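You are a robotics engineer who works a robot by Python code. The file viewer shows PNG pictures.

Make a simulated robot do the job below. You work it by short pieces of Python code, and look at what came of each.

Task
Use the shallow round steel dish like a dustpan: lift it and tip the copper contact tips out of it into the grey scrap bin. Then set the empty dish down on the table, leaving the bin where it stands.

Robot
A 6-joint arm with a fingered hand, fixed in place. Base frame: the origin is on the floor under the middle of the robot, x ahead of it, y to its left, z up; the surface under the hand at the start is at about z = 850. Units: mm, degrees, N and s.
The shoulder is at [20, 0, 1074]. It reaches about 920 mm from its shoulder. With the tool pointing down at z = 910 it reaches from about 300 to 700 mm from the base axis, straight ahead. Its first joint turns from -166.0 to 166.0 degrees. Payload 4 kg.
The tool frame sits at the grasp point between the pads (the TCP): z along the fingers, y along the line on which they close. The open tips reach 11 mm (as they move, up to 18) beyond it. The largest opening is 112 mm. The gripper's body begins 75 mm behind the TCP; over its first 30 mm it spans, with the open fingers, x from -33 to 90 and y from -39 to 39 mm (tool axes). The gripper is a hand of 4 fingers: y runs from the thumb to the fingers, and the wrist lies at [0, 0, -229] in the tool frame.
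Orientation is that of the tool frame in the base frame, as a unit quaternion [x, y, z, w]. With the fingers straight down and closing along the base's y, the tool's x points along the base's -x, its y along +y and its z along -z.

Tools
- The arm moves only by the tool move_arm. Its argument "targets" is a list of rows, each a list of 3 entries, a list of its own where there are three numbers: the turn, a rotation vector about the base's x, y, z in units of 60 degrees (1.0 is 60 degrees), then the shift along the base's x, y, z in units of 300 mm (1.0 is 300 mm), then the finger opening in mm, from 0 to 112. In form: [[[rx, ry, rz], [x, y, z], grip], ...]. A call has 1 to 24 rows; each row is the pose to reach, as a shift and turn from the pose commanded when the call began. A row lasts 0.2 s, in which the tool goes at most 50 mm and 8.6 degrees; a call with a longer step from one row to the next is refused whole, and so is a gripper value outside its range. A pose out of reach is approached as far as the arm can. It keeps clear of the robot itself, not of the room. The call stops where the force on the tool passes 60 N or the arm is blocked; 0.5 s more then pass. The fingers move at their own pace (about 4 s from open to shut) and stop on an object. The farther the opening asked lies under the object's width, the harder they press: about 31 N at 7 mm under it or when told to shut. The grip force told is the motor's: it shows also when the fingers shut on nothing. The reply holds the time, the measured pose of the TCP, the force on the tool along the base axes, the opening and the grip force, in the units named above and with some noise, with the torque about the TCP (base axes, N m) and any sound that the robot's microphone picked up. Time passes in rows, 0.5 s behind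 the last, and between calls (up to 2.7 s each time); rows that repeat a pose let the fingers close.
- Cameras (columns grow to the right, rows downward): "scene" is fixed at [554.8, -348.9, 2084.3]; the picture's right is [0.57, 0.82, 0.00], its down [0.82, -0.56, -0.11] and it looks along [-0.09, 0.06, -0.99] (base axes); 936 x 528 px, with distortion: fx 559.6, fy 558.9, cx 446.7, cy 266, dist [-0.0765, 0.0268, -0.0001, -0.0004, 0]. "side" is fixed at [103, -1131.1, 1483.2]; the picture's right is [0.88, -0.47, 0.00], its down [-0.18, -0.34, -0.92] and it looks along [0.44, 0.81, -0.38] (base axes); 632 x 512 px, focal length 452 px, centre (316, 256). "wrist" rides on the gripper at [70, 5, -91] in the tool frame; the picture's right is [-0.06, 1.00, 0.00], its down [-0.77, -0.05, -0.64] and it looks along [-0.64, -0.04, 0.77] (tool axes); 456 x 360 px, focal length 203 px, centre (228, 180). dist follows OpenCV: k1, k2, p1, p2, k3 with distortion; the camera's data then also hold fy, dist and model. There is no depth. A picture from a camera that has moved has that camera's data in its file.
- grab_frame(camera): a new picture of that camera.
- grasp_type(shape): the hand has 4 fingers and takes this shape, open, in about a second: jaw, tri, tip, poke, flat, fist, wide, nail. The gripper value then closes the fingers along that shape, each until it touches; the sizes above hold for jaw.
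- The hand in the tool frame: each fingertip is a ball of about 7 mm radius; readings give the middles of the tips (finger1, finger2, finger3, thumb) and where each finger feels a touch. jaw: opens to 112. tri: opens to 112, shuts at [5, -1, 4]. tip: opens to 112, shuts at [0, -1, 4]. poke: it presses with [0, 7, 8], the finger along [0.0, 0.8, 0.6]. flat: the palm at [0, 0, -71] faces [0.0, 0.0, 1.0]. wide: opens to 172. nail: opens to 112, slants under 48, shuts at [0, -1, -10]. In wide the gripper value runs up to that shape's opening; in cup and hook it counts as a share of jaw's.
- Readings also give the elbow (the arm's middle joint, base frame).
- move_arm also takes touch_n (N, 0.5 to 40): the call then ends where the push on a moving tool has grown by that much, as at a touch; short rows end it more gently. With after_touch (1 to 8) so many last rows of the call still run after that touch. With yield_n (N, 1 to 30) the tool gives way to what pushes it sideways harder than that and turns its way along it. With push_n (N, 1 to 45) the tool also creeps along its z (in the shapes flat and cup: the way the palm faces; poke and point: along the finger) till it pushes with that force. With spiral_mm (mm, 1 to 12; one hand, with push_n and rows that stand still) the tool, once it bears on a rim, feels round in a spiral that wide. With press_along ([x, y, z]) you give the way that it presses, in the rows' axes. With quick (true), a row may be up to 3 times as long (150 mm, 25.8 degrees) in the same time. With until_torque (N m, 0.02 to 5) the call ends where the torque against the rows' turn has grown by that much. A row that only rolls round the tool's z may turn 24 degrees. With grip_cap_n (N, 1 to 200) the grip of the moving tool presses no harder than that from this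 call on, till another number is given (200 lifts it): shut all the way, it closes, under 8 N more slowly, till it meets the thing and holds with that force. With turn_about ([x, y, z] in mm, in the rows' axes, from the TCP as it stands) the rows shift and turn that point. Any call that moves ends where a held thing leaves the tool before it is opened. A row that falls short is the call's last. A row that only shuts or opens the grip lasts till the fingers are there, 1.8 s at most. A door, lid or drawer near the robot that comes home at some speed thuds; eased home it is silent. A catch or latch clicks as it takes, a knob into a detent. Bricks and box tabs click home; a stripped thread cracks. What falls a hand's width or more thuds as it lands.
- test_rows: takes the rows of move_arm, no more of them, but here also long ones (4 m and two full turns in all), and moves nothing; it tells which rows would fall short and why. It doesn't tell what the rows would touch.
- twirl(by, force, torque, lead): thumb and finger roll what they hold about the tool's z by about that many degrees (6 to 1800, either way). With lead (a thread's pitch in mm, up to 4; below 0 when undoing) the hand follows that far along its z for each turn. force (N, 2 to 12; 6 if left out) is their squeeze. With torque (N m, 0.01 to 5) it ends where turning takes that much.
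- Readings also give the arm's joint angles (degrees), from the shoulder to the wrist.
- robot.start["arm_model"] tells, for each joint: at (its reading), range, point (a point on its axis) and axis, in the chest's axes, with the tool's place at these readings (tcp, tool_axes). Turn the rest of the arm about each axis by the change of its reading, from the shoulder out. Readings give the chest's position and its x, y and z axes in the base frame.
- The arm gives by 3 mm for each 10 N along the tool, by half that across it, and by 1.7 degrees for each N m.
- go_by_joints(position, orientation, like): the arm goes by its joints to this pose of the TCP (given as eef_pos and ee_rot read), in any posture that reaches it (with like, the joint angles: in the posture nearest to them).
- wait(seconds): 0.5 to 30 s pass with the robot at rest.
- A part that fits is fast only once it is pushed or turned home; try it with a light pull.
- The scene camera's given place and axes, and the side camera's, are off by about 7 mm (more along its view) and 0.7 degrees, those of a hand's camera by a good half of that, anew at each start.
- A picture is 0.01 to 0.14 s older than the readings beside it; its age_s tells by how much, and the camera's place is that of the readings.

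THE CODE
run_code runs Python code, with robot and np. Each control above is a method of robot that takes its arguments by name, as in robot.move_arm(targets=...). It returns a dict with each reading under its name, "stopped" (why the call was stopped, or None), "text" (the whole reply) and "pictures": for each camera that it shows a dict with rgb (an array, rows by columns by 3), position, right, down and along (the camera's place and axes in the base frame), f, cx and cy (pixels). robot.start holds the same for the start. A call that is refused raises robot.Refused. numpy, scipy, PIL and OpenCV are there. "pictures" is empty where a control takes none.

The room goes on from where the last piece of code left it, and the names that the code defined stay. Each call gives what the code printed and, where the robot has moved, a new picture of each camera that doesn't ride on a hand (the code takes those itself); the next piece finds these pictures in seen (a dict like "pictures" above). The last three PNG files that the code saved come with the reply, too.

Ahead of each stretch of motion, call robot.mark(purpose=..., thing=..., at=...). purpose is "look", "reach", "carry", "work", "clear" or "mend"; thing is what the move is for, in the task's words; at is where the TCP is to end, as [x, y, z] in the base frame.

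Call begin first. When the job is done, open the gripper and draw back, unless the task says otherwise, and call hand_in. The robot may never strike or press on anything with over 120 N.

Request:
begin()

```text
The code runs in /workdir/runs/start0.
t: 0.0
eef_pos: [309.3, -106.1, 1369.7]
ee_rot: [0.001, 1.0, -0.001, 0.002]
contact_force: [0.3, -0.4, 0.3]
wrist_torque: [0.01, 0.0, 0.0]
finger_gap: 112.1
grasp_force: 0.1
shape: jaw
fingertips: [[18.8, 62.2, 5.0], [0.1, 61.8, 4.9], [-19.1, 62.0, 5.3], [-0.5, -63.9, 3.0]]
joint angles: [20.2, -0.1, 0.0, 70.5, -0.1, 109.5, -110.1]
elbow: [52.3, -12.2, 1462.7]
chest position: [0.4, -0.6, 1074.2]
chest axes: [[1.0, 0.0, 0.0], [0.0, 1.0, 0.0], [0.0, 0.0, 1.0]]
at 0 s; pictures: scene, side
```

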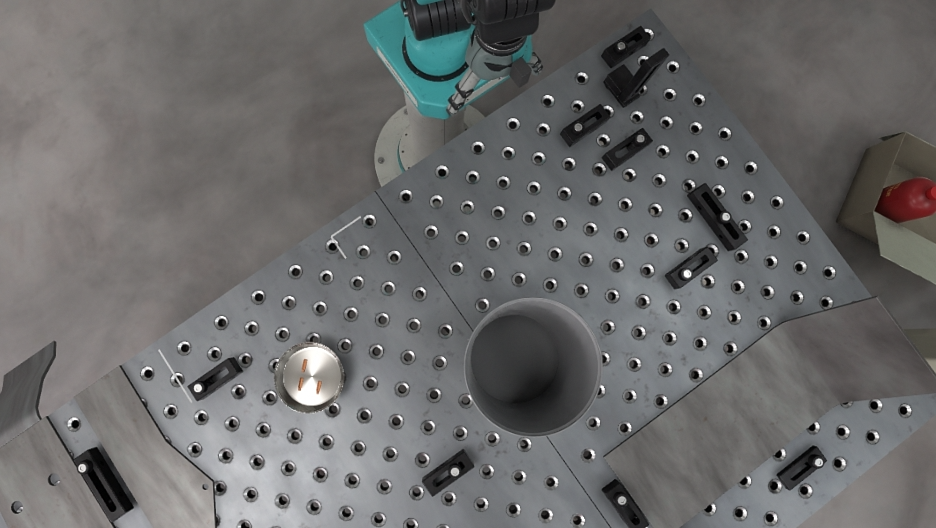

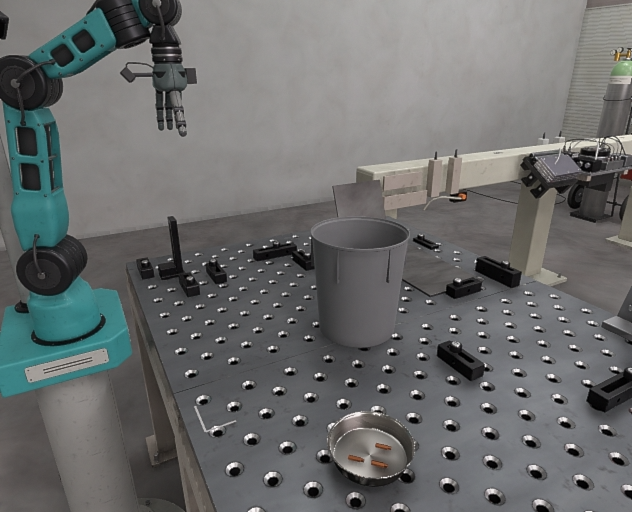

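```python
import numpy as np, cv2
from PIL import Image
print(robot.start.keys())
print(robot.start['arm_model'])
print(robot.start['text'])
P=robot.start['pictures']
for k,v in P.items():
    print(k,{a:b for a,b in v.items() if a!='rgb'})
def crop(im,x0,y0,x1,y1,s,name):
    c=cv2.resize(np.ascontiguousarray(im[y0:y1,x0:x1]),None,fx=s,fy=s,interpolation=cv2.INTER_CUBIC)
    Image.fromarray(c).save(name)
crop(P['scene']['rgb'],255,325,365,430,8,'a.png')
crop(P['side']['rgb'],310,395,430,500,8,'b.png')
w=robot.grab_frame(camera='wrist')
print({a:b for a,b in w['pictures']['wrist'].items() if a!='rgb'})
Image.fromarray(w['pictures']['wrist']['rgb']).resize((912,720)).save('c.png')
```

```text
dict_keys(['stopped', 'text', 't', 'eef_pos', 'ee_rot', 'contact_force', 'wrist_torque', 'finger_gap', 'grasp_force', 'shape', 'fingertips', 'joint angles', 'elbow', 'chest position', 'chest axes', 'pictures', 'arm_model'])
{'at': [20.18, -0.11, 0.0, 70.52, -0.08, 109.52, -110.1], 'range': [[-164.0, 164.0], [-84.0, 118.0], [0.0, 0.0], [2.0, 147.0], [-84.0, 84.0], [-115.0, 115.0], [-172.0, 172.0]], 'point': [[20.0, 0.0, -164.7], [20.0, 0.0, 0.0], [19.8, 0.1, 116.5], [54.3, -12.6, 388.5], [240.6, -81.0, 498.7], [309.3, -106.2, 524.7], [309.3, -106.2, 454.7]], 'axis': [[0.0, 0.0, -1.0], [0.3449, 0.9386, 0.0], [0.0, 0.0, 0.0], [0.3449, 0.9386, 0.0], [0.3147, -0.1156, -0.9421], [0.3437, 0.9391, -0.0005], [0.001, -0.0009, -1.0]], 'slides': [False, False, False, False, False, False, False], 'tcp': [309.5, -106.4, 296.0], 'tool_axes': [[-1.0, 0.0001, -0.001], [0.0001, 1.0, -0.0009], [0.001, -0.0009, -1.0]]}
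t: 0.0
eef_pos: [309.3, -106.1, 1369.7]
ee_rot: [0.001, 1.0, -0.001, 0.002]
contact_force: [0.3, -0.4, 0.3]
wrist_torque: [0.01, 0.0, 0.0]
finger_gap: 112.1
grasp_force: 0.1
shape: jaw
fingertips: [[18.8, 62.2, 5.0], [0.1, 61.8, 4.9], [-19.1, 62.0, 5.3], [-0.5, -63.9, 3.0]]
joint angles: [20.2, -0.1, 0.0, 70.5, -0.1, 109.5, -110.1]
elbow: [52.3, -12.2, 1462.7]
chest position: [0.4, -0.6, 1074.2]
chest axes: [[1.0, 0.0, 0.0], [0.0, 1.0, 0.0], [0.0, 0.0, 1.0]]
scene {'position': array([ 554.8, -348.9, 2084.3]), 'right': array([0.5669, 0.8238, 0.    ]), 'down': array([ 0.8187, -0.5634, -0.1109]), 'along': array([-0.0913,  0.0629, -0.9938]), 'f': 559.6, 'cx': 446.7, 'cy': 266.0, 'fy': 558.9, 'dist': array([-0.0765,  0.0268, -0.0001, -0.0004,  0.    ]), 'model': 'radial', 'age_s': 0.028}
wrist {'position': array([ 238.8, -101.6, 1458.7]), 'right': array([ 6.35e-02,  9.98e-01, -3.00e-04]), 'down': array([ 0.7633, -0.0484,  0.6443]), 'along': array([ 0.643 , -0.0411, -0.7648]), 'f': 202.8, 'cx': 228.0, 'cy': 180.0, 'age_s': 0.046}
side {'position': array([  103. , -1131.1,  1483.2]), 'right': array([ 0.8819, -0.4714,  0.    ]), 'down': array([-0.1803, -0.3374, -0.9239]), 'along': array([ 0.4355,  0.8149, -0.3825]), 'f': 451.9, 'cx': 316.0, 'cy': 256.0, 'age_s': 0.024}
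{'position': array([ 238.8, -101.6, 1458.7]), 'right': array([ 6.35e-02,  9.98e-01, -3.00e-04]), 'down': array([ 0.7633, -0.0484,  0.6443]), 'along': array([ 0.643 , -0.0411, -0.7648]), 'f': 202.8, 'cx': 228.0, 'cy': 180.0, 'age_s': 0.046}
at 0 s; pictures: a.png, b.png, c.png
```

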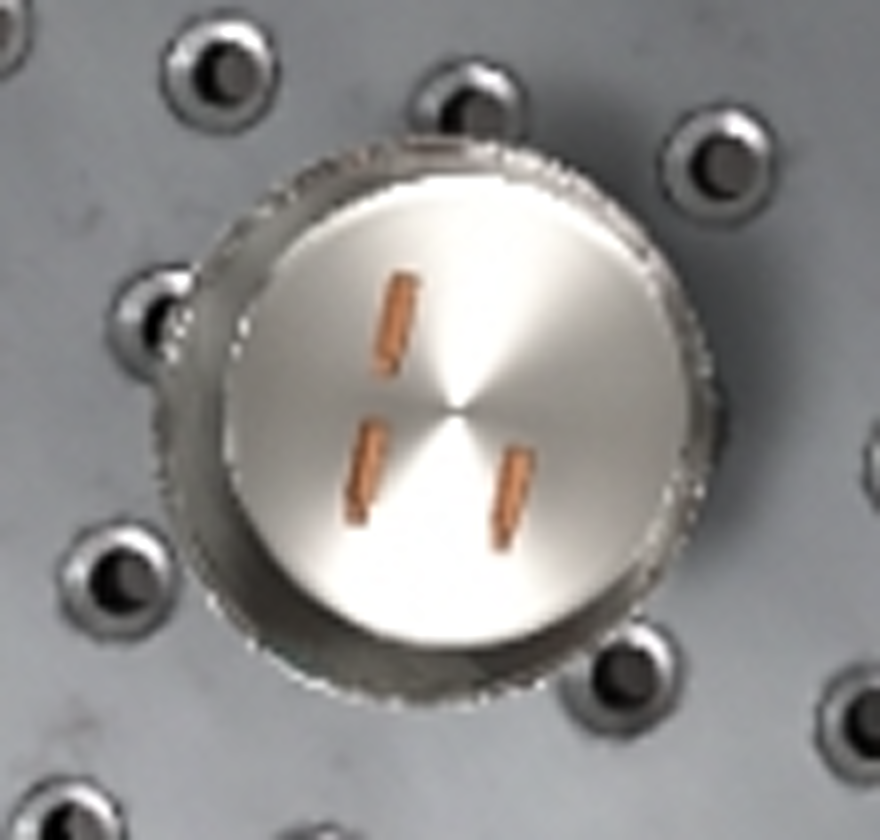

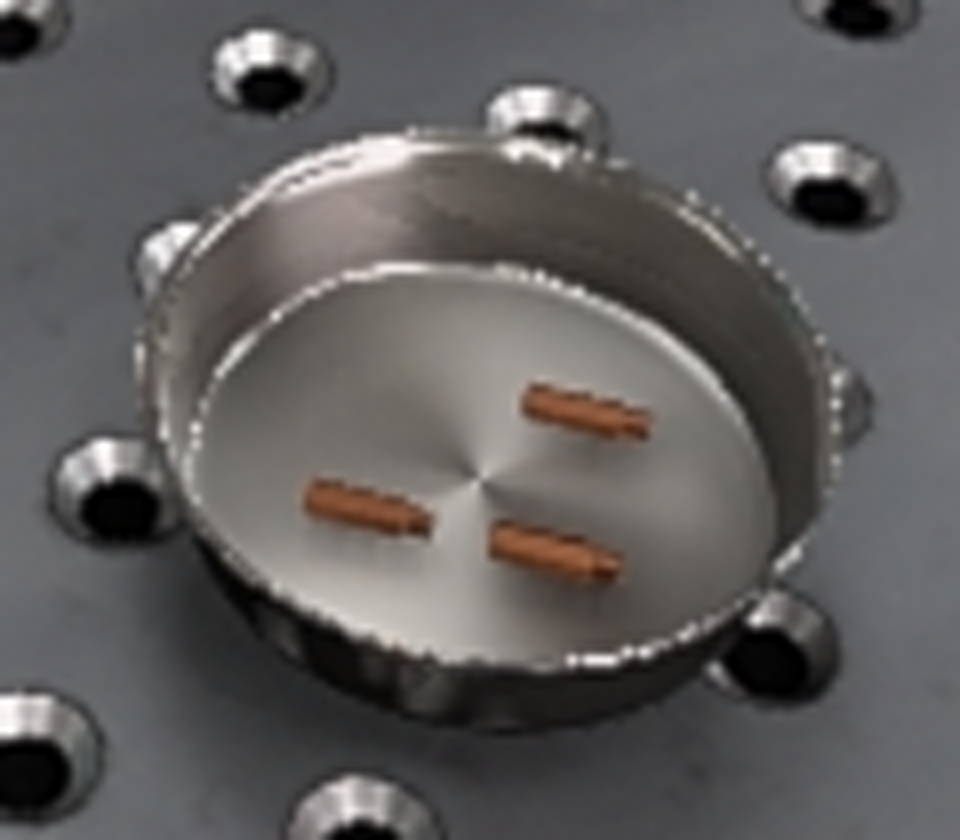

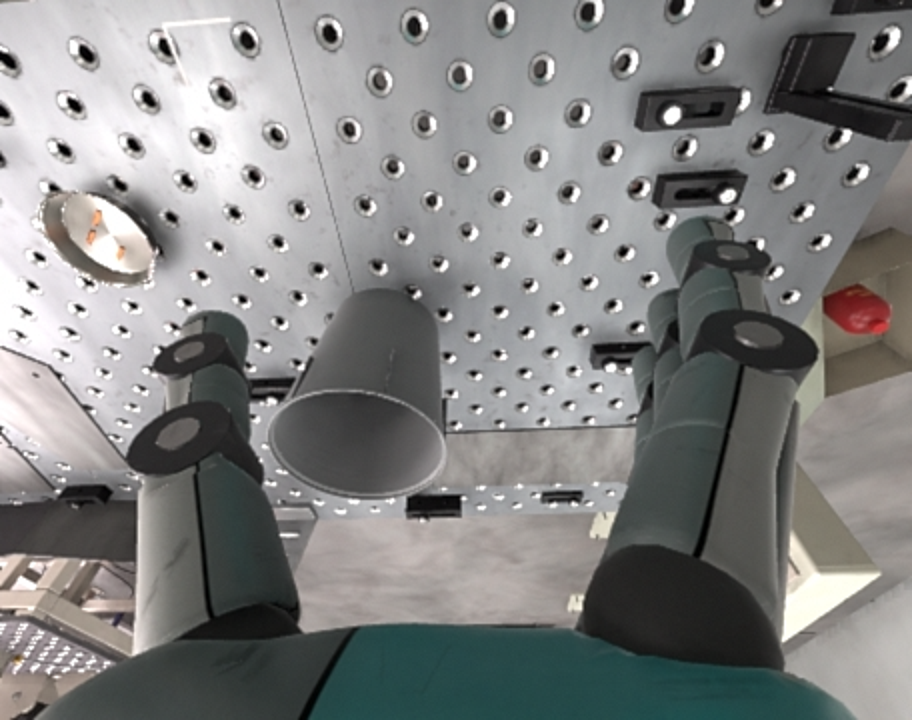

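```python
from scipy.optimize import least_squares
from scipy.spatial.transform import Rotation as R
W0=w['pictures']['wrist']
def proj(c,X):
    X=np.atleast_2d(np.array(X,float))-c['position']
    z=X@c['along']; x=X@c['right']/z; y=X@c['down']/z
    if 'dist' in c:
        k1,k2,p1,p2,k3=c['dist']; r2=x*x+y*y; g=1+k1*r2+k2*r2**2+k3*r2**3
        x,y=x*g+2*p1*x*y+p2*(r2+2*x*x), y*g+p1*(r2+2*y*y)+2*p2*x*y
    return np.c_[c['f']*x+c['cx'],c.get('fy',c['f'])*y+c['cy']]
def ray(c,uv):
    uv=np.atleast_2d(np.array(uv,float))
    K=np.array([[c['f'],0,c['cx']],[0,c.get('fy',c['f']),c['cy']],[0,0,1]])
    n=cv2.undistortPoints(uv[:,None,:],K,np.array(c.get('dist',np.zeros(5)),float))[:,0]
    d=n[:,:1]*c['right']+n[:,1:]*c['down']+c['along']
    return d/np.linalg.norm(d,axis=1,keepdims=True)
def onz(c,uv,z):
    d=ray(c,uv); return c['position']+d*((z-c['position'][2])/d[:,2:])
def tri(obs):
    A=np.zeros((3,3));b=np.zeros(3)
    for c,uv in obs:
        d=ray(c,uv)[0];M=np.eye(3)-np.outer(d,d);A+=M;b+=M@c['position']
    X=np.linalg.solve(A,b);return X,[np.round(proj(c,X)[0]-uv,1) for c,uv in obs]
def un(pts,x0,y0,s): return (np.array(pts,float)+.5)/s-.5+[x0,y0]
S,D=P['scene'],P['side']
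print('centre',tri([(S,un([457,411],255,325,8)),(D,un([479,480],310,395,8))]))
rs=un([(440,138),(560,165),(660,255),(712,400),(690,530),(630,620),(540,685),(430,703),(310,682),(215,600),(160,450),(178,320),(290,185)],255,325,8)
rd=un([(420,132),(600,162),(700,205),(780,280),(835,400),(820,510),(740,620),(620,660),(500,665),(380,645),(260,590),(180,500),(142,360),(190,250),(290,170)],310,395,8)
def fitc(obs,x0):
    def f(p):
        return np.concatenate([np.linalg.norm(onz(c,uv,p[2])[:,:2]-p[:2],axis=1)-p[3] for c,uv in obs])
    r=least_squares(f,x0);return r.x,np.round(r.fun,1)
print(fitc([(S,rs),(D,rd)],[450,-650,890,75]))
bs=un([(460,175),(600,222),(690,400),(650,550),(460,648),(300,590),(225,400),(290,240)],255,325,8)
bd=un([(420,265),(560,277),(700,380),(775,520),(190,450),(260,330)],310,395,8)
print(fitc([(S,bs),(D,bd)],[450,-650,850,75]))
crop(S['rgb'],450,285,615,450,6,'a.png')
crop(D['rgb'],295,200,425,360,6,'b.png')
crop(W0['rgb'],0,80,240,260,4,'c.png')
```

```text
centre (array([ 471.40282717, -647.7253503 ,  857.36728037]), [array([ 0. , -1.5]), array([ 1.8, -0. ])])
(array([ 471.98949522, -647.47274694,  885.34074096,   74.98893247]), array([-3.3, -2.6, -2.6, -0.7,  0.7,  1.6,  3. ,  2.1,  3.6,  1.7, -0.8,
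       -1.9, -3.7,  2.7, -1.3, -0.8, -2.7, -3.6, -3.6, -0.1, -0.9, -0.7,
        1.1,  3.4,  2.9,  3. ,  1.7,  1.8]))
(array([ 471.24866658, -647.82082527,  857.55296933,   63.84348689]), array([-3.3, -2.3,  0. ,  3.2,  3.1,  2.6, -0.3, -0.6,  1.3,  0.7, -6.1,
       -3.1,  3. ,  1.9]))
at 0 s; pictures: a.png, b.png, c.png
```

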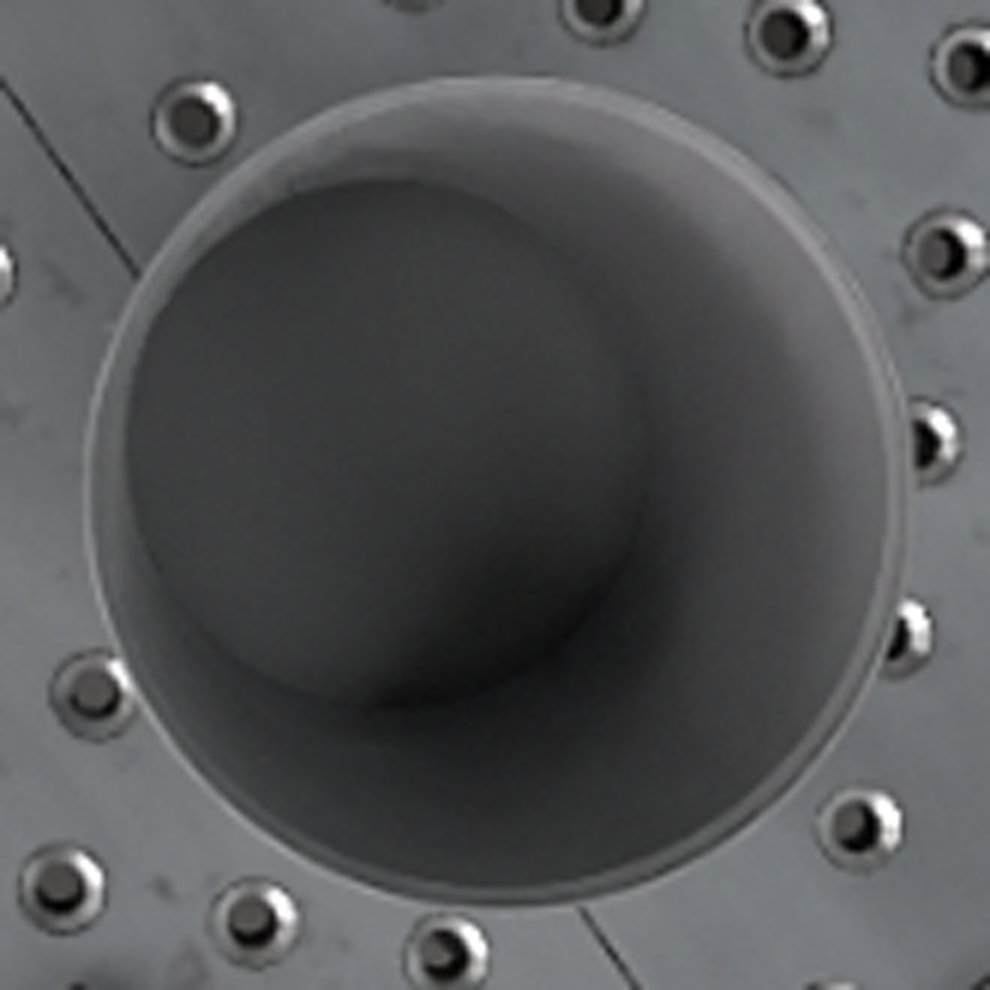

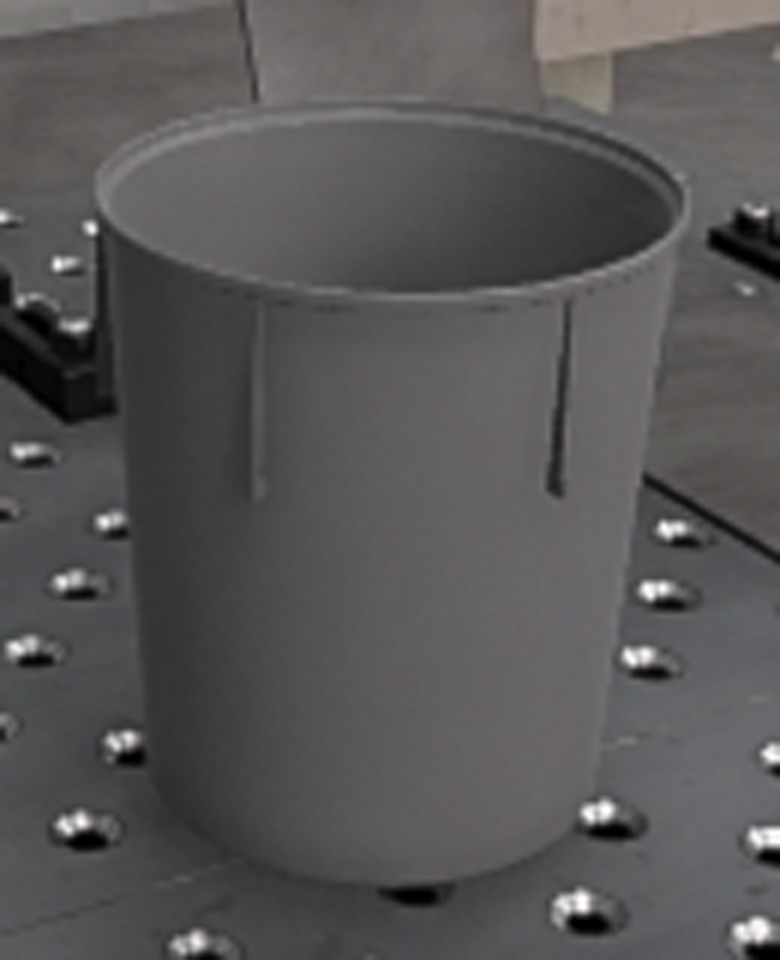

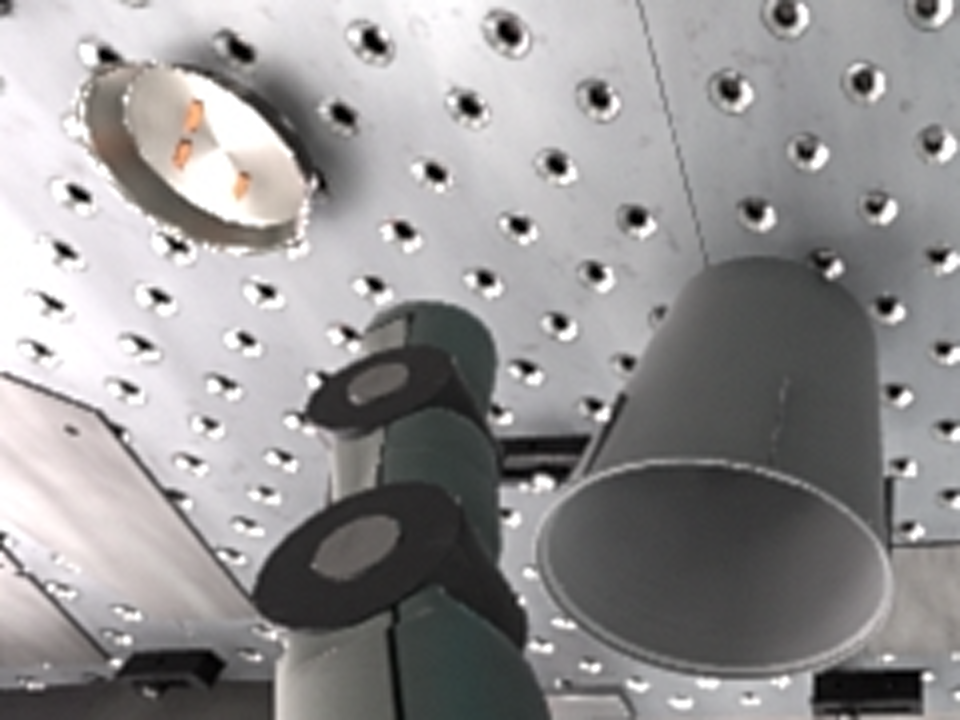

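```python
Bs=un([(500,76),(680,115),(830,250),(908,490),(860,690),(720,845),(500,907),(300,860),(140,705),(84,490),(140,280),(290,130)],450,285,6)
Bd=un([(96,190),(150,135),(260,103),(380,98),(540,115),(650,160),(690,210),(640,262),(540,292),(400,301),(250,287),(140,245)],295,200,6)
Bw=un([(536,550),(570,490),(680,460),(800,478),(870,530),(892,585),(850,650),(740,675),(620,645),(555,595)],0,80,4)
print(fitc([(S,Bs),(D,Bd)],[700,-250,1100,120]))
print(fitc([(S,Bs),(D,Bd),(W0,Bw)],[700,-250,1100,120]))
print(fitc([(D,Bd),(W0,Bw)],[700,-250,1100,120]))
print('centre',tri([(S,un([457,411],255,325,8)),(D,un([479,480],310,395,8)),(W0,un([222,149],0,80,4))]))
for c,uv in [(S,un([457,411],255,325,8)),(D,un([479,480],310,395,8)),(W0,un([222,149],0,80,4))]: print(onz(c,uv,852))
# table holes
hs=[(369,220),(332,245),(295,271),(258,296),(221,322),(405,196),(442,171),(478,147),(513,123),(394,257),(364,251),(420,293),(389,288),(357,282),(326,276)]
print(np.round(onz(S,hs,850)))
hd=[(234,469),(217,431),(203,399),(191,374),(181,351),(271,478),(313,489),(355,500),(287,448),(251,439)]
print(np.round(onz(D,hd,850)))
hw=np.array([(330,33),(414,25),(502,18),(590,12),(247,39),(163,46),(84,53),(223,93),(146,98),(379,80),(460,74),(350,129),(275,134),(203,139)])/2-.25
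print(np.round(onz(W0,hw,850)))
```

```text
(array([ 689.24172181, -263.47083376, 1117.77202816,  120.02750017]), array([-4.3, -2.3, -2.7, -1.5, -0.6,  0.4, -0.2,  0.6, -0.2, -2.3, -3.5,
       -4.2,  1.3,  1.2,  5.8,  3.2,  2.3, -3.7, -2. , -0.9,  2. ,  3.4,
        6. ,  2.3]))
(array([ 686.69602072, -261.70342033, 1116.62978591,  119.50696994]), array([ -6.9,  -4.3,  -3.7,  -0.6,   1.8,   3.9,   3.6,   4. ,   2. ,
        -1.7,  -4.5,  -6.4,  -1.2,   1.1,   8.1,   7.2,   7.6,   1.4,
         1.7,   0.5,   1.5,   1.2,   2.8,  -1.3,   2.9,   5.8,   4.7,
         6.6,   1.2,  -2.8,  -8.5, -13. , -11.5,  -3.2]))
(array([ 682.66848343, -261.21236336, 1117.48789016,  119.70445242]), array([ -5.3,  -2.8,   5.5,   6. ,   8.5,   3.9,   4.8,   3.3,   3.3,
         1.6,   1.4,  -4.2,   1.4,   3. ,   1.2,   3.6,  -0.6,  -3.3,
        -7. , -10.5, -10.3,  -3.6]))
centre (array([ 466.84313699, -649.10343602,  856.45883165]), [array([-1.5, -2.9]), array([0.1, 1.9]), array([1.6, 2.8])])
[[ 473.72588303 -650.81564873  852.        ]]
[[ 471.70376847 -642.03946955  852.        ]]
[[ 459.6297347  -652.77621803  852.        ]]
[[ 257. -355.  850.]
 [ 257. -455.  850.]
 [ 259. -556.  850.]
 [ 259. -655.  850.]
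 [ 260. -755.  850.]
 [ 257. -258.  850.]
 [ 257. -157.  850.]
 [ 257.  -57.  850.]
 [ 255.   43.  850.]
 [ 358. -356.  850.]
 [ 309. -404.  850.]
 [ 457. -353.  850.]
 [ 409. -404.  850.]
 [ 358. -455.  850.]
 [ 308. -504.  850.]]
[[ 250. -557.  850.]
 [ 251. -458.  850.]
 [ 251. -356.  850.]
 [ 250. -261.  850.]
 [ 250. -160.  850.]
 [ 299. -604.  850.]
 [ 351. -656.  850.]
 [ 401. -706.  850.]
 [ 350. -558.  850.]
 [ 300. -507.  850.]]
[[ 242. -250.  850.]
 [ 241. -151.  850.]
 [ 241.  -50.  850.]
 [ 243.   50.  850.]
 [ 241. -349.  850.]
 [ 241. -451.  850.]
 [ 242. -549.  850.]
 [ 292. -400.  850.]
 [ 291. -500.  850.]
 [ 291. -201.  850.]
 [ 291. -101.  850.]
 [ 341. -250.  850.]
 [ 341. -351.  850.]
 [ 340. -450.  850.]]
at 0 s; pictures: none, as the robot has not moved
```

```python
def avg(cam,n=6):
    fr=[robot.grab_frame(camera=cam)['pictures'][cam] for _ in range(n)]
    c=dict(fr[0]); c['rgb']=np.mean([f['rgb'] for f in fr],0).astype(np.uint8); return c
def rect(c,x0,x1,y0,y1,z=850,s=1):
    xs=np.arange(x0,x1,1/s); ys=np.arange(y0,y1,1/s)
    X,Y=np.meshgrid(xs,ys,indexing='ij')
    pts=np.c_[X.ravel(),Y.ravel(),np.full(X.size,z)]
    uv=proj(c,pts); uv[(pts-c['position'])@c['along']<1]=-10
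    uv=uv.reshape(*X.shape,2).astype(np.float32)
    return cv2.remap(c['rgb'],uv[...,0],uv[...,1],cv2.INTER_CUBIC)
for c,n in [(S,'a'),(D,'b'),(W0,'c')]:
    Image.fromarray(rect(c,200,800,-850,50,s=1.3)).save(n+'.png')
```

```text
at 0 s; pictures: a.png, b.png, c.png
```

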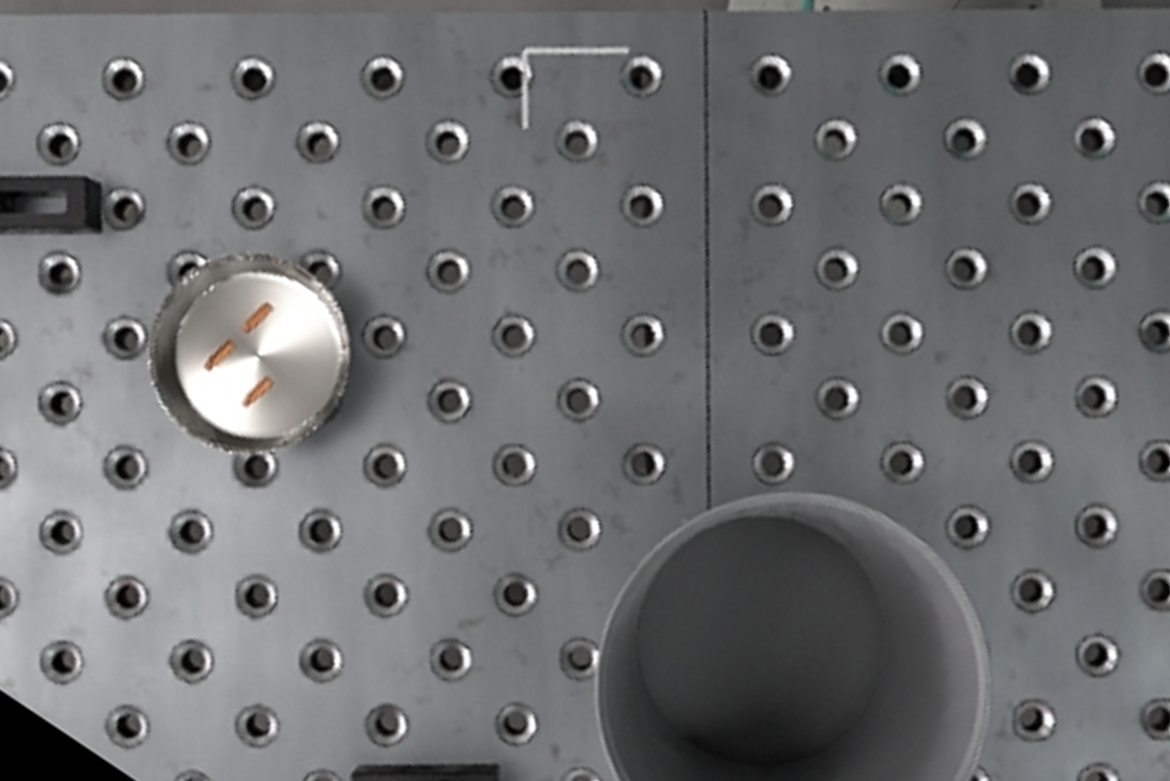

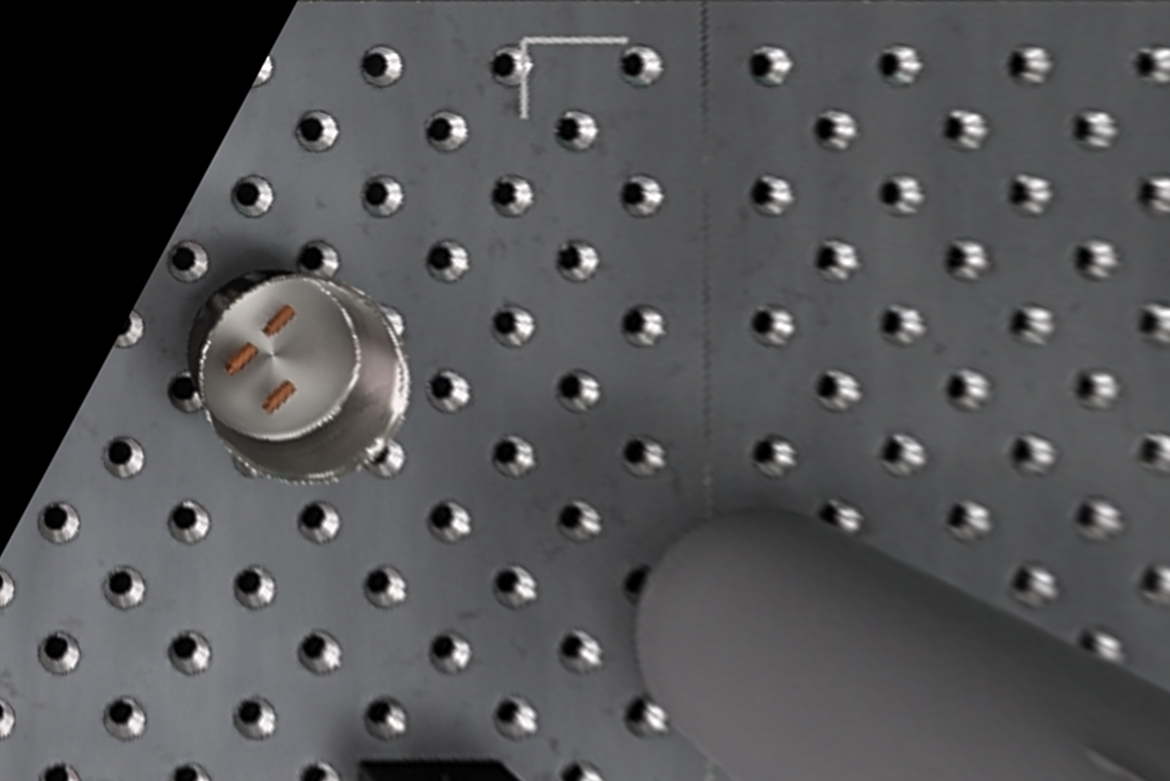

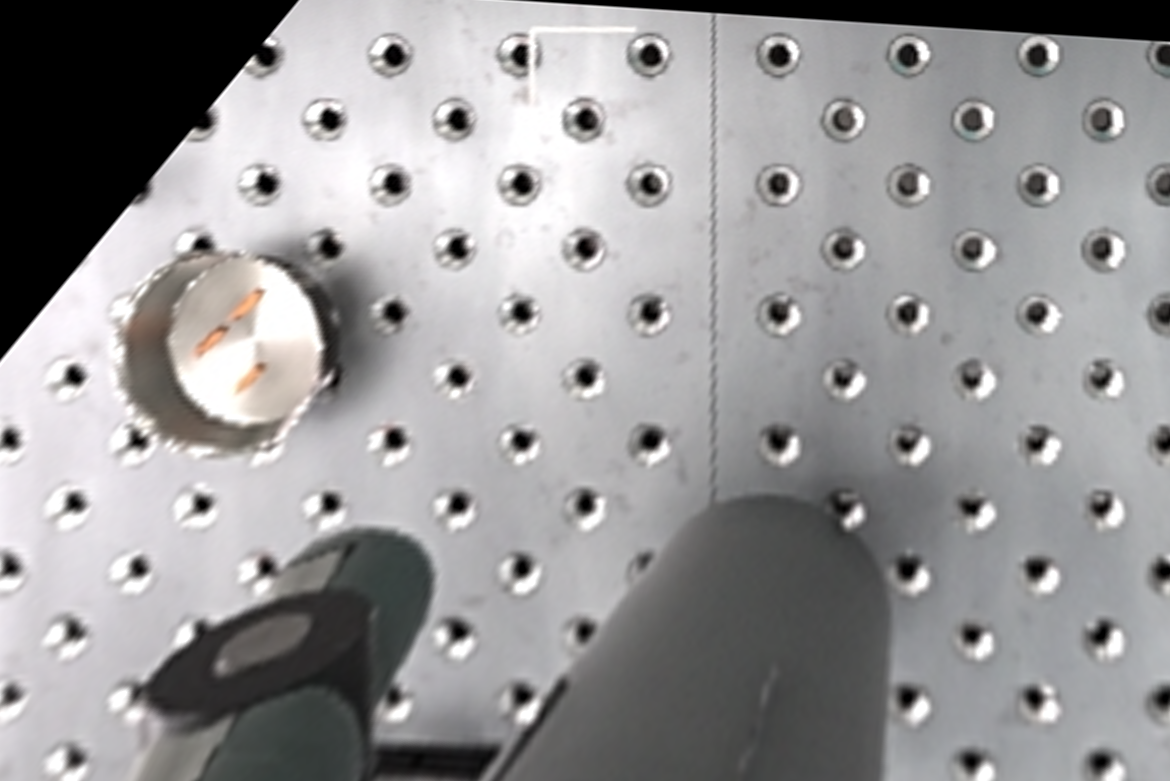

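```python
def r2uv(c,pts,x0=200,y0=-850,s=1.3):
    pts=np.array(pts,float); return proj(c,np.c_[x0+pts[:,1]/s,y0+pts[:,0]/s,np.full(len(pts),850)])
HS=r2uv(S,[(123,78),(252,78),(382,77),(641,75),(770,74),(900,74),(1029,73),(58,143),(188,143),(318,142),(447,141),(577,140),(253,207),(383,206),(513,205),(642,205),(772,204),(1030,202),(59,272),(448,271),(578,270),(384,336),(513,335),(643,334),(60,402),(449,400),(579,399),(126,467),(385,465),(514,464),(773,463),(1032,461),(61,532),(191,531),(320,530),(450,529),(127,596),(386,594),(128,725),(387,724),(1034,720)])
HD=r2uv(D,[(381,66),(641,65),(770,65),(900,65),(317,131),(447,131),(577,130),(252,196),(382,196),(512,195),(642,195),(772,194),(187,261),(448,260),(578,260),(513,325),(643,325),(773,324),(448,391),(578,390),(124,457),(514,456),(644,455),(775,455),(58,522),(188,522),(319,521),(449,521),(124,587),(254,587),(385,586),(59,653),(320,652),(124,718),(385,717),(516,716),(1033,454)])
HW=r2uv(W0,[(389,54),(649,54),(779,54),(909,54),(1039,55),(325,119),(454,119),(584,119),(844,119),(260,183),(390,183),(519,184),(649,184),(779,184),(1039,185),(454,248),(584,248),(844,248),(520,312),(649,313),(779,313),(909,313),(1039,314),(455,377),(585,377),(520,441),(779,443),(1039,443),(455,507),(196,505),(1040,573)])
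def gidx(c,uv):
    X=onz(c,uv,850)[:,:2]; return np.round((X-[250,-355])/50)*50
def pert(c,p):
    A=np.c_[c['right'],c['down'],c['along']]; B=A@R.from_rotvec(np.radians(p[3:6])).as_matrix()
    d=dict(c); d['position']=c['position']+A@p[:3]; d['right'],d['down'],d['along']=B.T; return d
views=[(S,0,HS,gidx(S,HS)),(D,1,HD,gidx(D,HD)),(W0,2,HW,gidx(W0,HW))]
def BA(views):
    def f(p):
        o=[]
        for c,k,uv,g in views:
            a=np.radians(p[21]);Rz=np.array([[np.cos(a),-np.sin(a)],[np.sin(a),np.cos(a)]])
            X=np.c_[g@Rz.T+p[18:20],np.full(len(g),p[20])]
            o.append((proj(pert(c,p[6*k:6*k+6]),X)-uv).ravel()/0.4)
        o.append(p[:18]/np.array([4,4,7,.4,.4,.4]*2+[2.5,2.5,4,.25,.25,.25]))
        o.append([(p[20]-850)/3,p[21]/.3])
        return np.concatenate(o)
    r=least_squares(f,np.r_[np.zeros(18),250,-355,850,0]); print('rms',np.sqrt(np.mean(r.fun**2))); return r.x
pc=BA(views); print(np.round(pc,2))
Sc,Dc,Wc=pert(S,pc[:6]),pert(D,pc[6:12]),pert(W0,pc[12:18])
print('centre',tri([(Sc,un([457,411],255,325,8)),(Dc,un([479,480],310,395,8)),(Wc,un([222,149],0,80,4))]))
print('rim',fitc([(Sc,rs),(Dc,rd)],[450,-650,890,75]))
print('floor',fitc([(Sc,bs),(Dc,bd)],[450,-650,850,75]))
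print('bin',fitc([(Sc,Bs),(Dc,Bd),(Wc,Bw)],[700,-250,1100,120]))
print(np.round(onz(Sc,un([(405,272),(386,376),(377,420),(356,523),(521,448),(501,550)],255,325,8),862)))
am=robot.start['arm_model']; J=[0,1,3,4,5,6]; ch=np.array([0,0,1074.])
q0=np.array(am['at'])[J]; lim=np.array(am['range'])[J]
pts=np.array(am['point'])[J]+ch; axs=np.array(am['axis'])[J]
def fk(q,full=False):
    Rm=np.eye(3);t=np.zeros(3);o=[]
    for i in range(6):
        o.append(Rm@pts[i]+t)
        Ri=R.from_rotvec(axs[i]*np.radians(q[i]-q0[i])).as_matrix()
        t=t+Rm@(pts[i]-Ri@pts[i]);Rm=Rm@Ri
    r=(Rm@(np.array(am['tcp'])+ch)+t, R.from_matrix(Rm@np.array(am['tool_axes']).T))
    return r+(np.array(o),) if full else r
def ik(p,Rt,qi):
    def f(q):
        a,b=fk(q);return np.r_[a-p,(b*Rt.inv()).as_rotvec()*300]
    r=least_squares(f,np.clip(qi,lim[:,0]+.1,lim[:,1]-.1),bounds=(lim[:,0],lim[:,1]));return r.x,np.linalg.norm(r.fun)
crop(D['rgb'],110,20,220,150,7,'a.png')
crop(S['rgb'],420,0,560,130,7,'b.png')
```

```text
rms 0.37656456179755143
[-2.5700e+00 -4.3400e+00 -3.3600e+00  1.7000e-01  7.0000e-02  2.6000e-01
 -1.6500e+00 -9.2000e-01  3.3900e+00 -8.0000e-02 -1.0000e-02  1.6000e-01
 -7.4000e-01  1.8700e+00  3.3900e+00 -3.0000e-01  9.0000e-02 -1.8000e-01
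  2.4903e+02 -3.5253e+02  8.4860e+02  1.2000e-01]
centre (array([ 465.13001632, -646.26536502,  860.39722889]), [array([-0. , -0.1]), array([ 0.2, -0.1]), array([ 0., -0.])])
rim (array([ 465.88526389, -645.95390307,  888.20475109,   74.56719091]), array([ 0.1,  0.4, -0.5, -0.2, -0.2, -0.2,  0.7, -0.5,  1.3,  0.3, -0.6,
       -0.3, -0.7,  1.9, -0.6,  0.6, -0.6, -0.9, -1.1,  1.6, -0.1, -0.9,
       -0. ,  1.4,  0.2,  0. , -1. , -0.1]))
floor (array([ 464.72226997, -646.18925718,  859.86379437,   63.89531787]), array([-0.7, -0.4, -0. ,  1.6,  0.4,  0.6, -0.2,  1.3,  0.8,  1.7, -3.5,
       -0.4, -0.6, -0.6]))
bin (array([ 685.16632662, -261.8587866 , 1116.63565867,  119.28433114]), array([-1.4,  0.4, -0.8, -0.7, -0.5,  0.1, -0.6,  0.7,  0.7, -0.5, -0.9,
       -1.2, -0.8,  0.1,  5.5,  3.5,  3.6, -1.4,  0.7,  1.2,  2.8,  2.7,
        4.2, -0.1,  0.4, -0.4, -3. ,  0.3, -2. , -1.9, -1.3, -2.5, -4.8,
       -2. ]))
[[ 426. -637.  862.]
 [ 447. -657.  862.]
 [ 455. -665.  862.]
 [ 475. -685.  862.]
 [ 484. -637.  862.]
 [ 503. -657.  862.]]
at 0 s; pictures: a.png, b.png
```

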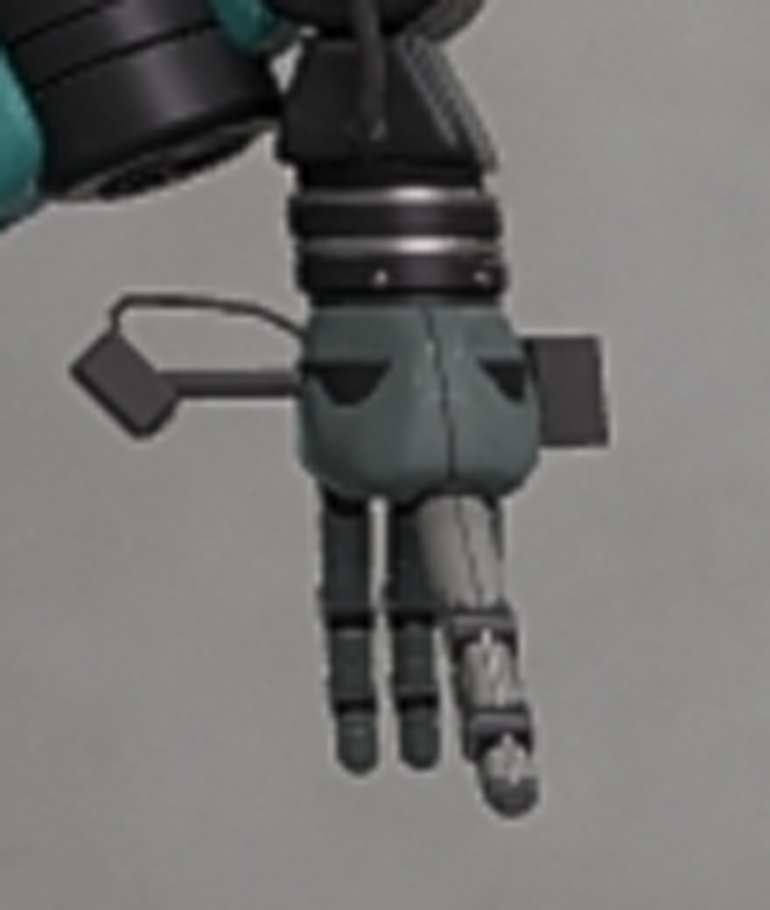

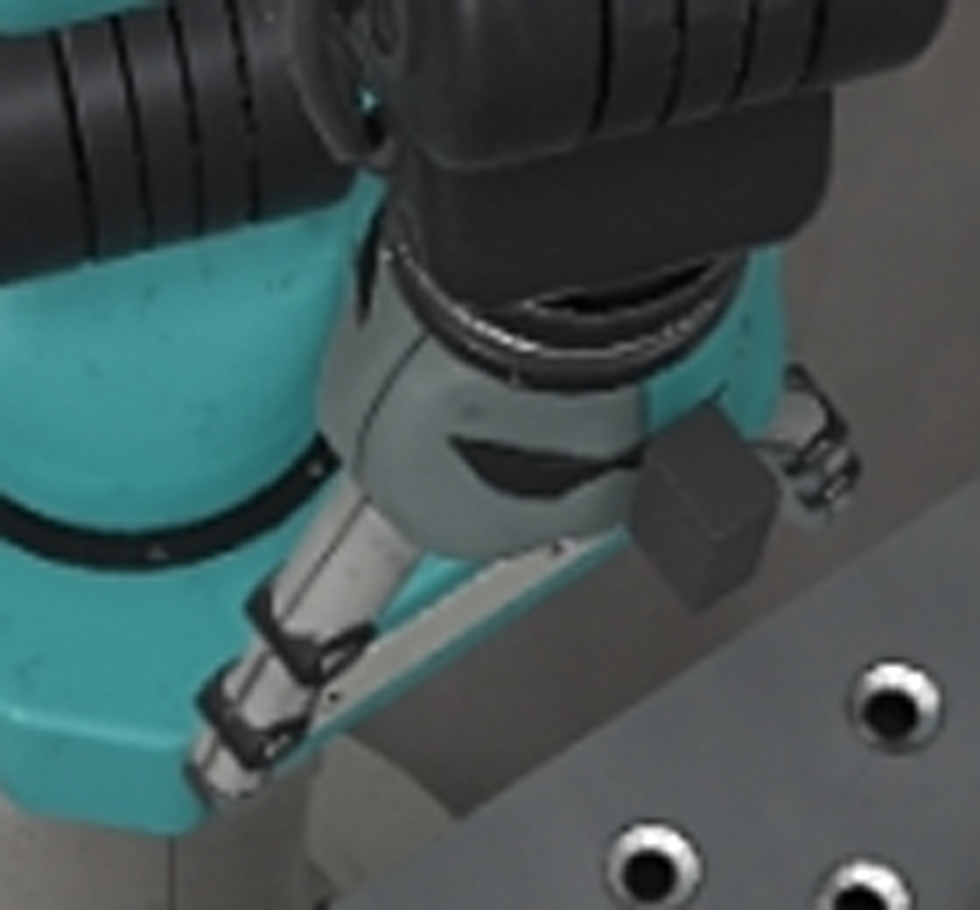

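```python
np.set_printoptions(suppress=True,precision=2,linewidth=160)
p_s=np.array(robot.start['eef_pos']);R_s=R.from_quat(robot.start['ee_rot'])
def intool(c,uv,x,p,Rt):
    d=Rt.inv().apply(ray(c,uv));o=Rt.inv().apply(c['position']-p);return o+d*((x-o[0])/d[:,:1])
for c in (W0,Wc):
    print('thumb',intool(c,np.array([(188,353),(179,431)])/2,9,p_s,R_s),'tip',intool(c,np.array([(215,338)])/2,0,p_s,R_s))
    print('f1',intool(c,np.array([(741,253),(760,335)])/2,27,p_s,R_s),'tip',intool(c,np.array([(702,248)])/2,19,p_s,R_s))
C=np.array([465.3,-646.1,888.]);BIN=np.array([685.,-262,1117])
def grasp(az,tilt,rad=69.5,z=874):
    u=np.array([np.cos(np.radians(az)),np.sin(np.radians(az)),0]);t=np.radians(tilt)
    zt=u*np.sin(t)+np.array([0,0,-np.cos(t)]);yt=u*np.cos(t)+np.array([0,0,np.sin(t)])
    p=C-u*rad;p[2]=z
    return p,R.from_matrix(np.c_[np.cross(yt,zt),yt,zt]),u
for az in (-40,-55,-70):
  for tilt in (10,15,20):
    p,Rg,u=grasp(az,tilt);print(az,tilt,p,ik(p,Rg,[55,60,40,0,60,0]),ik(p+[0,0,100],Rg,[55,60,40,0,60,0]))
pg,Rg,u=grasp(-55,16)
# pour options: yaw of dish, pour azimuth relative to the far side
for yaw in (0,35,60,90,120,-30,-60):
  for rel in (-90,-60,-30,0,30,60,90):
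    a=np.radians(-55+yaw+rel);pd=np.array([np.cos(a),np.sin(a),0]);ax=np.cross([0,0,1],pd)
    q=np.array([21,40,30,0,90,0.]);out=[];E=0
    for t in (0,30,60,90,115):
        Q=R.from_rotvec(ax*np.radians(t))*R.from_euler('z',yaw,degrees=True)
        cen=BIN+[0,0,85]
        p=cen+Q.apply(pg-C);q,e=ik(p,Q*Rg,q);out.append((np.round(q),round(e)));E=max(E,e)
    if out[-1][1]<3: print(yaw,rel,[o[1] for o in out],out[0][0],out[2][0],out[-1][0])
```

```text
thumb [[  9.   -68.53  -7.97]
 [  9.   -56.66 -34.48]] tip [[  0.   -74.31  10.97]]
f1 [[ 27.    64.79  -5.39]
 [ 27.    52.32 -34.86]] tip [[19.   67.91 14.33]]
thumb [[  9.   -64.4  -12.51]
 [  9.   -53.48 -37.04]] tip [[  0.   -70.34   5.79]]
f1 [[ 27.    58.57 -11.46]
 [ 27.    47.35 -38.24]] tip [[19.   62.19  7.73]]
-40 10 [ 412.06 -601.43  874.  ] (array([ 58.67,  72.63,  34.9 ,  -6.99,  62.82, -12.18]), np.float64(1.801610872470951e-12)) (array([ 59.85,  71.03,  19.63, -17.84,  79.21,  -2.01]), np.float64(1.727824492211621))
-40 15 [ 412.06 -601.43  874.  ] (array([ 59.3 ,  67.49,  47.49,  -7.74,  50.57, -12.69]), np.float64(3.8769010778213994e-13)) (array([ 59.68,  61.97,  40.55, -11.03,  62.9 ,  -9.21]), np.float64(7.17584168719973e-13))
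-40 20 [ 412.06 -601.43  874.  ] (array([ 59.98,  64.13,  56.48,  -8.8 ,  40.18, -13.16]), np.float64(1.3289228841424596e-12)) (array([ 60.24,  57.46,  51.54, -10.99,  51.63, -10.46]), np.float64(4.5260686358844683e-13))
-55 10 [ 425.44 -589.17  874.  ] (array([55.52, 70.87, 38.88, -0.18, 60.26, -0.35]), np.float64(4.789747955970552e-13)) (array([55.54, 66.86, 28.88, -0.35, 74.26, -0.19]), np.float64(8.976734272207401e-13))
-55 15 [ 425.44 -589.17  874.  ] (array([55.54, 66.06, 50.73, -0.21, 48.22, -0.36]), np.float64(2.0678978217078725e-12)) (array([55.54, 60.01, 44.78, -0.29, 60.22, -0.28]), np.float64(4.753090536447326e-13))
-55 20 [ 425.44 -589.17  874.  ] (array([55.55, 62.74, 59.59, -0.24, 37.67, -0.37]), np.float64(6.377927600538173e-13)) (array([55.56, 55.76, 55.14, -0.29, 49.11, -0.3 ]), np.float64(2.87114273159695e-13))
-70 10 [ 441.53 -580.79  874.  ] (array([52.37, 72.44, 35.33,  6.55, 62.54, 11.57]), np.float64(4.994744863890149e-13)) (array([51.18, 71.12, 19.41, 17.35, 79.39,  1.47]), np.float64(1.1541299896246213))
-70 15 [ 441.53 -580.79  874.  ] (array([51.77, 67.34, 47.84,  7.28, 50.32, 12.03]), np.float64(4.080687686098506e-12)) (array([51.42, 61.75, 41.02, 10.32, 62.6 ,  8.81]), np.float64(7.387244173485476e-13))
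-70 20 [ 441.53 -580.79  874.  ] (array([51.12, 63.98, 56.81,  8.3 , 39.92, 12.47]), np.float64(1.4178803573130996e-12)) (array([50.87, 57.28, 51.93, 10.34, 51.36,  9.94]), np.float64(1.1384509454767565e-12))
90 90 [69, 0, 0, 0, 0] [ 35.  46.  40. -49.  73. -20.] [ 21.  27.  90.  14.   3. -74.] [ 14.  49.  99.  74. -67. -35.]
120 60 [119, 13, 0, 0, 0] [ 35.  48.  39. -45.  75. -53.] [  21.   31.   72.   15.   25. -107.] [ 11.  38. 102.  56. -55. -83.]
120 90 [119, 21, 0, 0, 0] [ 35.  48.  39. -45.  75. -53.] [ 38.  35.  75. -28.  11. -92.] [  42.   53.   85.  -69.  -56. -147.]
-30 -90 [81, 0, 0, 0, 0] [ 7. 46. 40. 49. 73. 27.] [18. 27. 89. -4.  3. 79.] [ 24.  45. 101. -48. -76.  55.]
-30 -60 [81, 11, 0, 0, 0] [ 7. 46. 40. 49. 73. 27.] [ 34.  36.  62. -47.  31. 103.] [ 43.  48.  86. -82. -30.  80.]
-60 -90 [130, 38, 0, 0, 0] [ 9. 49. 38. 41. 77. 63.] [ 2. 40. 67. 37. 16. 92.] [ -1.  56.  77.  72. -48. 143.]
-60 -60 [130, 25, 0, 0, 0] [ 9. 49. 38. 41. 77. 63.] [ 18.  31.  71.  -5.  25. 109.] [ 26.  35. 104. -36. -62.  97.]
at 0 s; pictures: none, as the robot has not moved
```

```python
cmd={'p':np.array([309.4,-106.2,1369.9]),'R':R.from_quat([0,1,0,0]),'g':112.}
def rows_of(poses):
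    return [[(np.degrees((Rt*cmd['R'].inv()).as_rotvec())/60).tolist(),((np.array(p)-cmd['p'])/300).tolist(),float(g)] for p,Rt,g in poses]
def steps(poses):
    pp=[(cmd['p'],cmd['R'],0)]+list(poses)
    return max(np.linalg.norm(a[0]-b[0]) for a,b in zip(pp,pp[1:])),max(np.degrees((a[1]*b[1].inv()).magnitude()) for a,b in zip(pp,pp[1:]))
def go(poses,**k):
    r=robot.move_arm(targets=rows_of(poses),**k)
    if r['stopped'] is None: cmd.update(p=np.array(poses[-1][0],float),R=poses[-1][1],g=poses[-1][2])
    else: cmd.update(p=np.array(r['eef_pos']),R=R.from_quat(r['ee_rot']))
    print(r['text']); return r
def trap(n,a=3,b=4):
    v=np.array([min(1,(i+1)/(a+1),(n-i)/(b+1)) for i in range(n)]);return np.cumsum(v)/v.sum()
pg,Rg,u=grasp(-55,16); zt=Rg.apply([0,0,1]); ph=pg-62*zt
p0=cmd['p'].copy();R0=cmd['R'];rv=(Rg*R0.inv()).as_rotvec()
c1=p0+[30,-200,-40];c2=ph-zt*170
bez=lambda s,a,b,c,d:(1-s)**3*a+3*s*(1-s)**2*b+3*s*s*(1-s)*c+s**3*d
poses=[(bez(s,p0,c1,c2,ph),R.from_rotvec(rv*s)*R0,112+(28-112)*min(1,s*1.15)) for s in trap(23)]
print(steps(poses));q=q0
for p,Rt,g in poses:
    q,e=ik(p,Rt,q);print(np.round(p),np.round(q),round(e))
t=robot.test_rows(targets=rows_of(poses));print(t['text'])
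```

```text
(np.float64(37.82769472924228), np.float64(7.45392056103616))
[ 311. -114. 1368.] [  21.    0.   70.    1.  109. -110.] 0
[ 313. -129. 1364.] [  24.    1.   70.    2.  108. -110.] 0
[ 317. -153. 1357.] [  27.    2.   71.    4.  106. -110.] 0
[ 322. -184. 1346.] [  31.    4.   71.    7.  103. -110.] 0
[ 327. -216. 1331.] [  34.    6.   71.   13.  100. -111.] 0
[ 333. -247. 1315.] [  36.    9.   70.   23.   97. -115.] 0
[ 338. -278. 1296.] [  36.   13.   68.   39.   95. -125.] 0
[ 344. -308. 1275.] [  37.   19.   63.   58.   94. -137.] 0
[ 350. -338. 1253.] [  38.   26.   56.   73.   94. -145.] 0
[ 356. -367. 1229.] [  40.   32.   50.   83.   94. -150.] 0
[ 362. -395. 1204.] [  42.   37.   44.   84.   94. -146.] 4
[ 368. -421. 1178.] [  44.   43.   38.   84.   94. -140.] 9
[ 374. -446. 1152.] [  46.   48.   32.   84.   94. -134.] 11
[ 380. -470. 1124.] [  47.   54.   26.   84.   94. -128.] 12
[ 386. -492. 1097.] [  48.   59.   19.   84.   93. -121.] 11
[ 391. -511. 1069.] [  48.   65.   13.   84.   93. -114.] 8
[ 397. -529. 1041.] [  49.   70.    6.   84.   92. -107.] 3
[ 402. -545. 1013.] [ 49.  74.   2.  79.  91. -96.] 6
[ 407. -558.  986.] [ 49.  76.   2.  68.  89. -77.] 19
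[ 410. -566.  964.] [ 49.  78.   2.  59.  87. -62.] 27
[ 413. -571.  949.] [ 49.  80.   2.  52.  85. -51.] 30
[ 415. -574.  939.] [ 49.  81.   2.  48.  84. -44.] 32
[ 416. -575.  934.] [ 49.  81.   2.  46.  84. -40.] 33
would fall short: row 11, 12, 13, 14, 15, 16, 17, 18, 19, 20, 21, 22, 23 (row 11: joint 4 at its end (1 is at the shoulder); short by 10.0 mm and 2.0 degrees; another posture of the arm reaches the last pose)
fingertips at the last pose, as now bent (base frame): [[466.0, -614.0, 946.0], [451.0, -625.0, 946.0], [435.0, -636.0, 946.0], [381.0, -526.0, 913.0]]
at 0 s; pictures: scene, side
```

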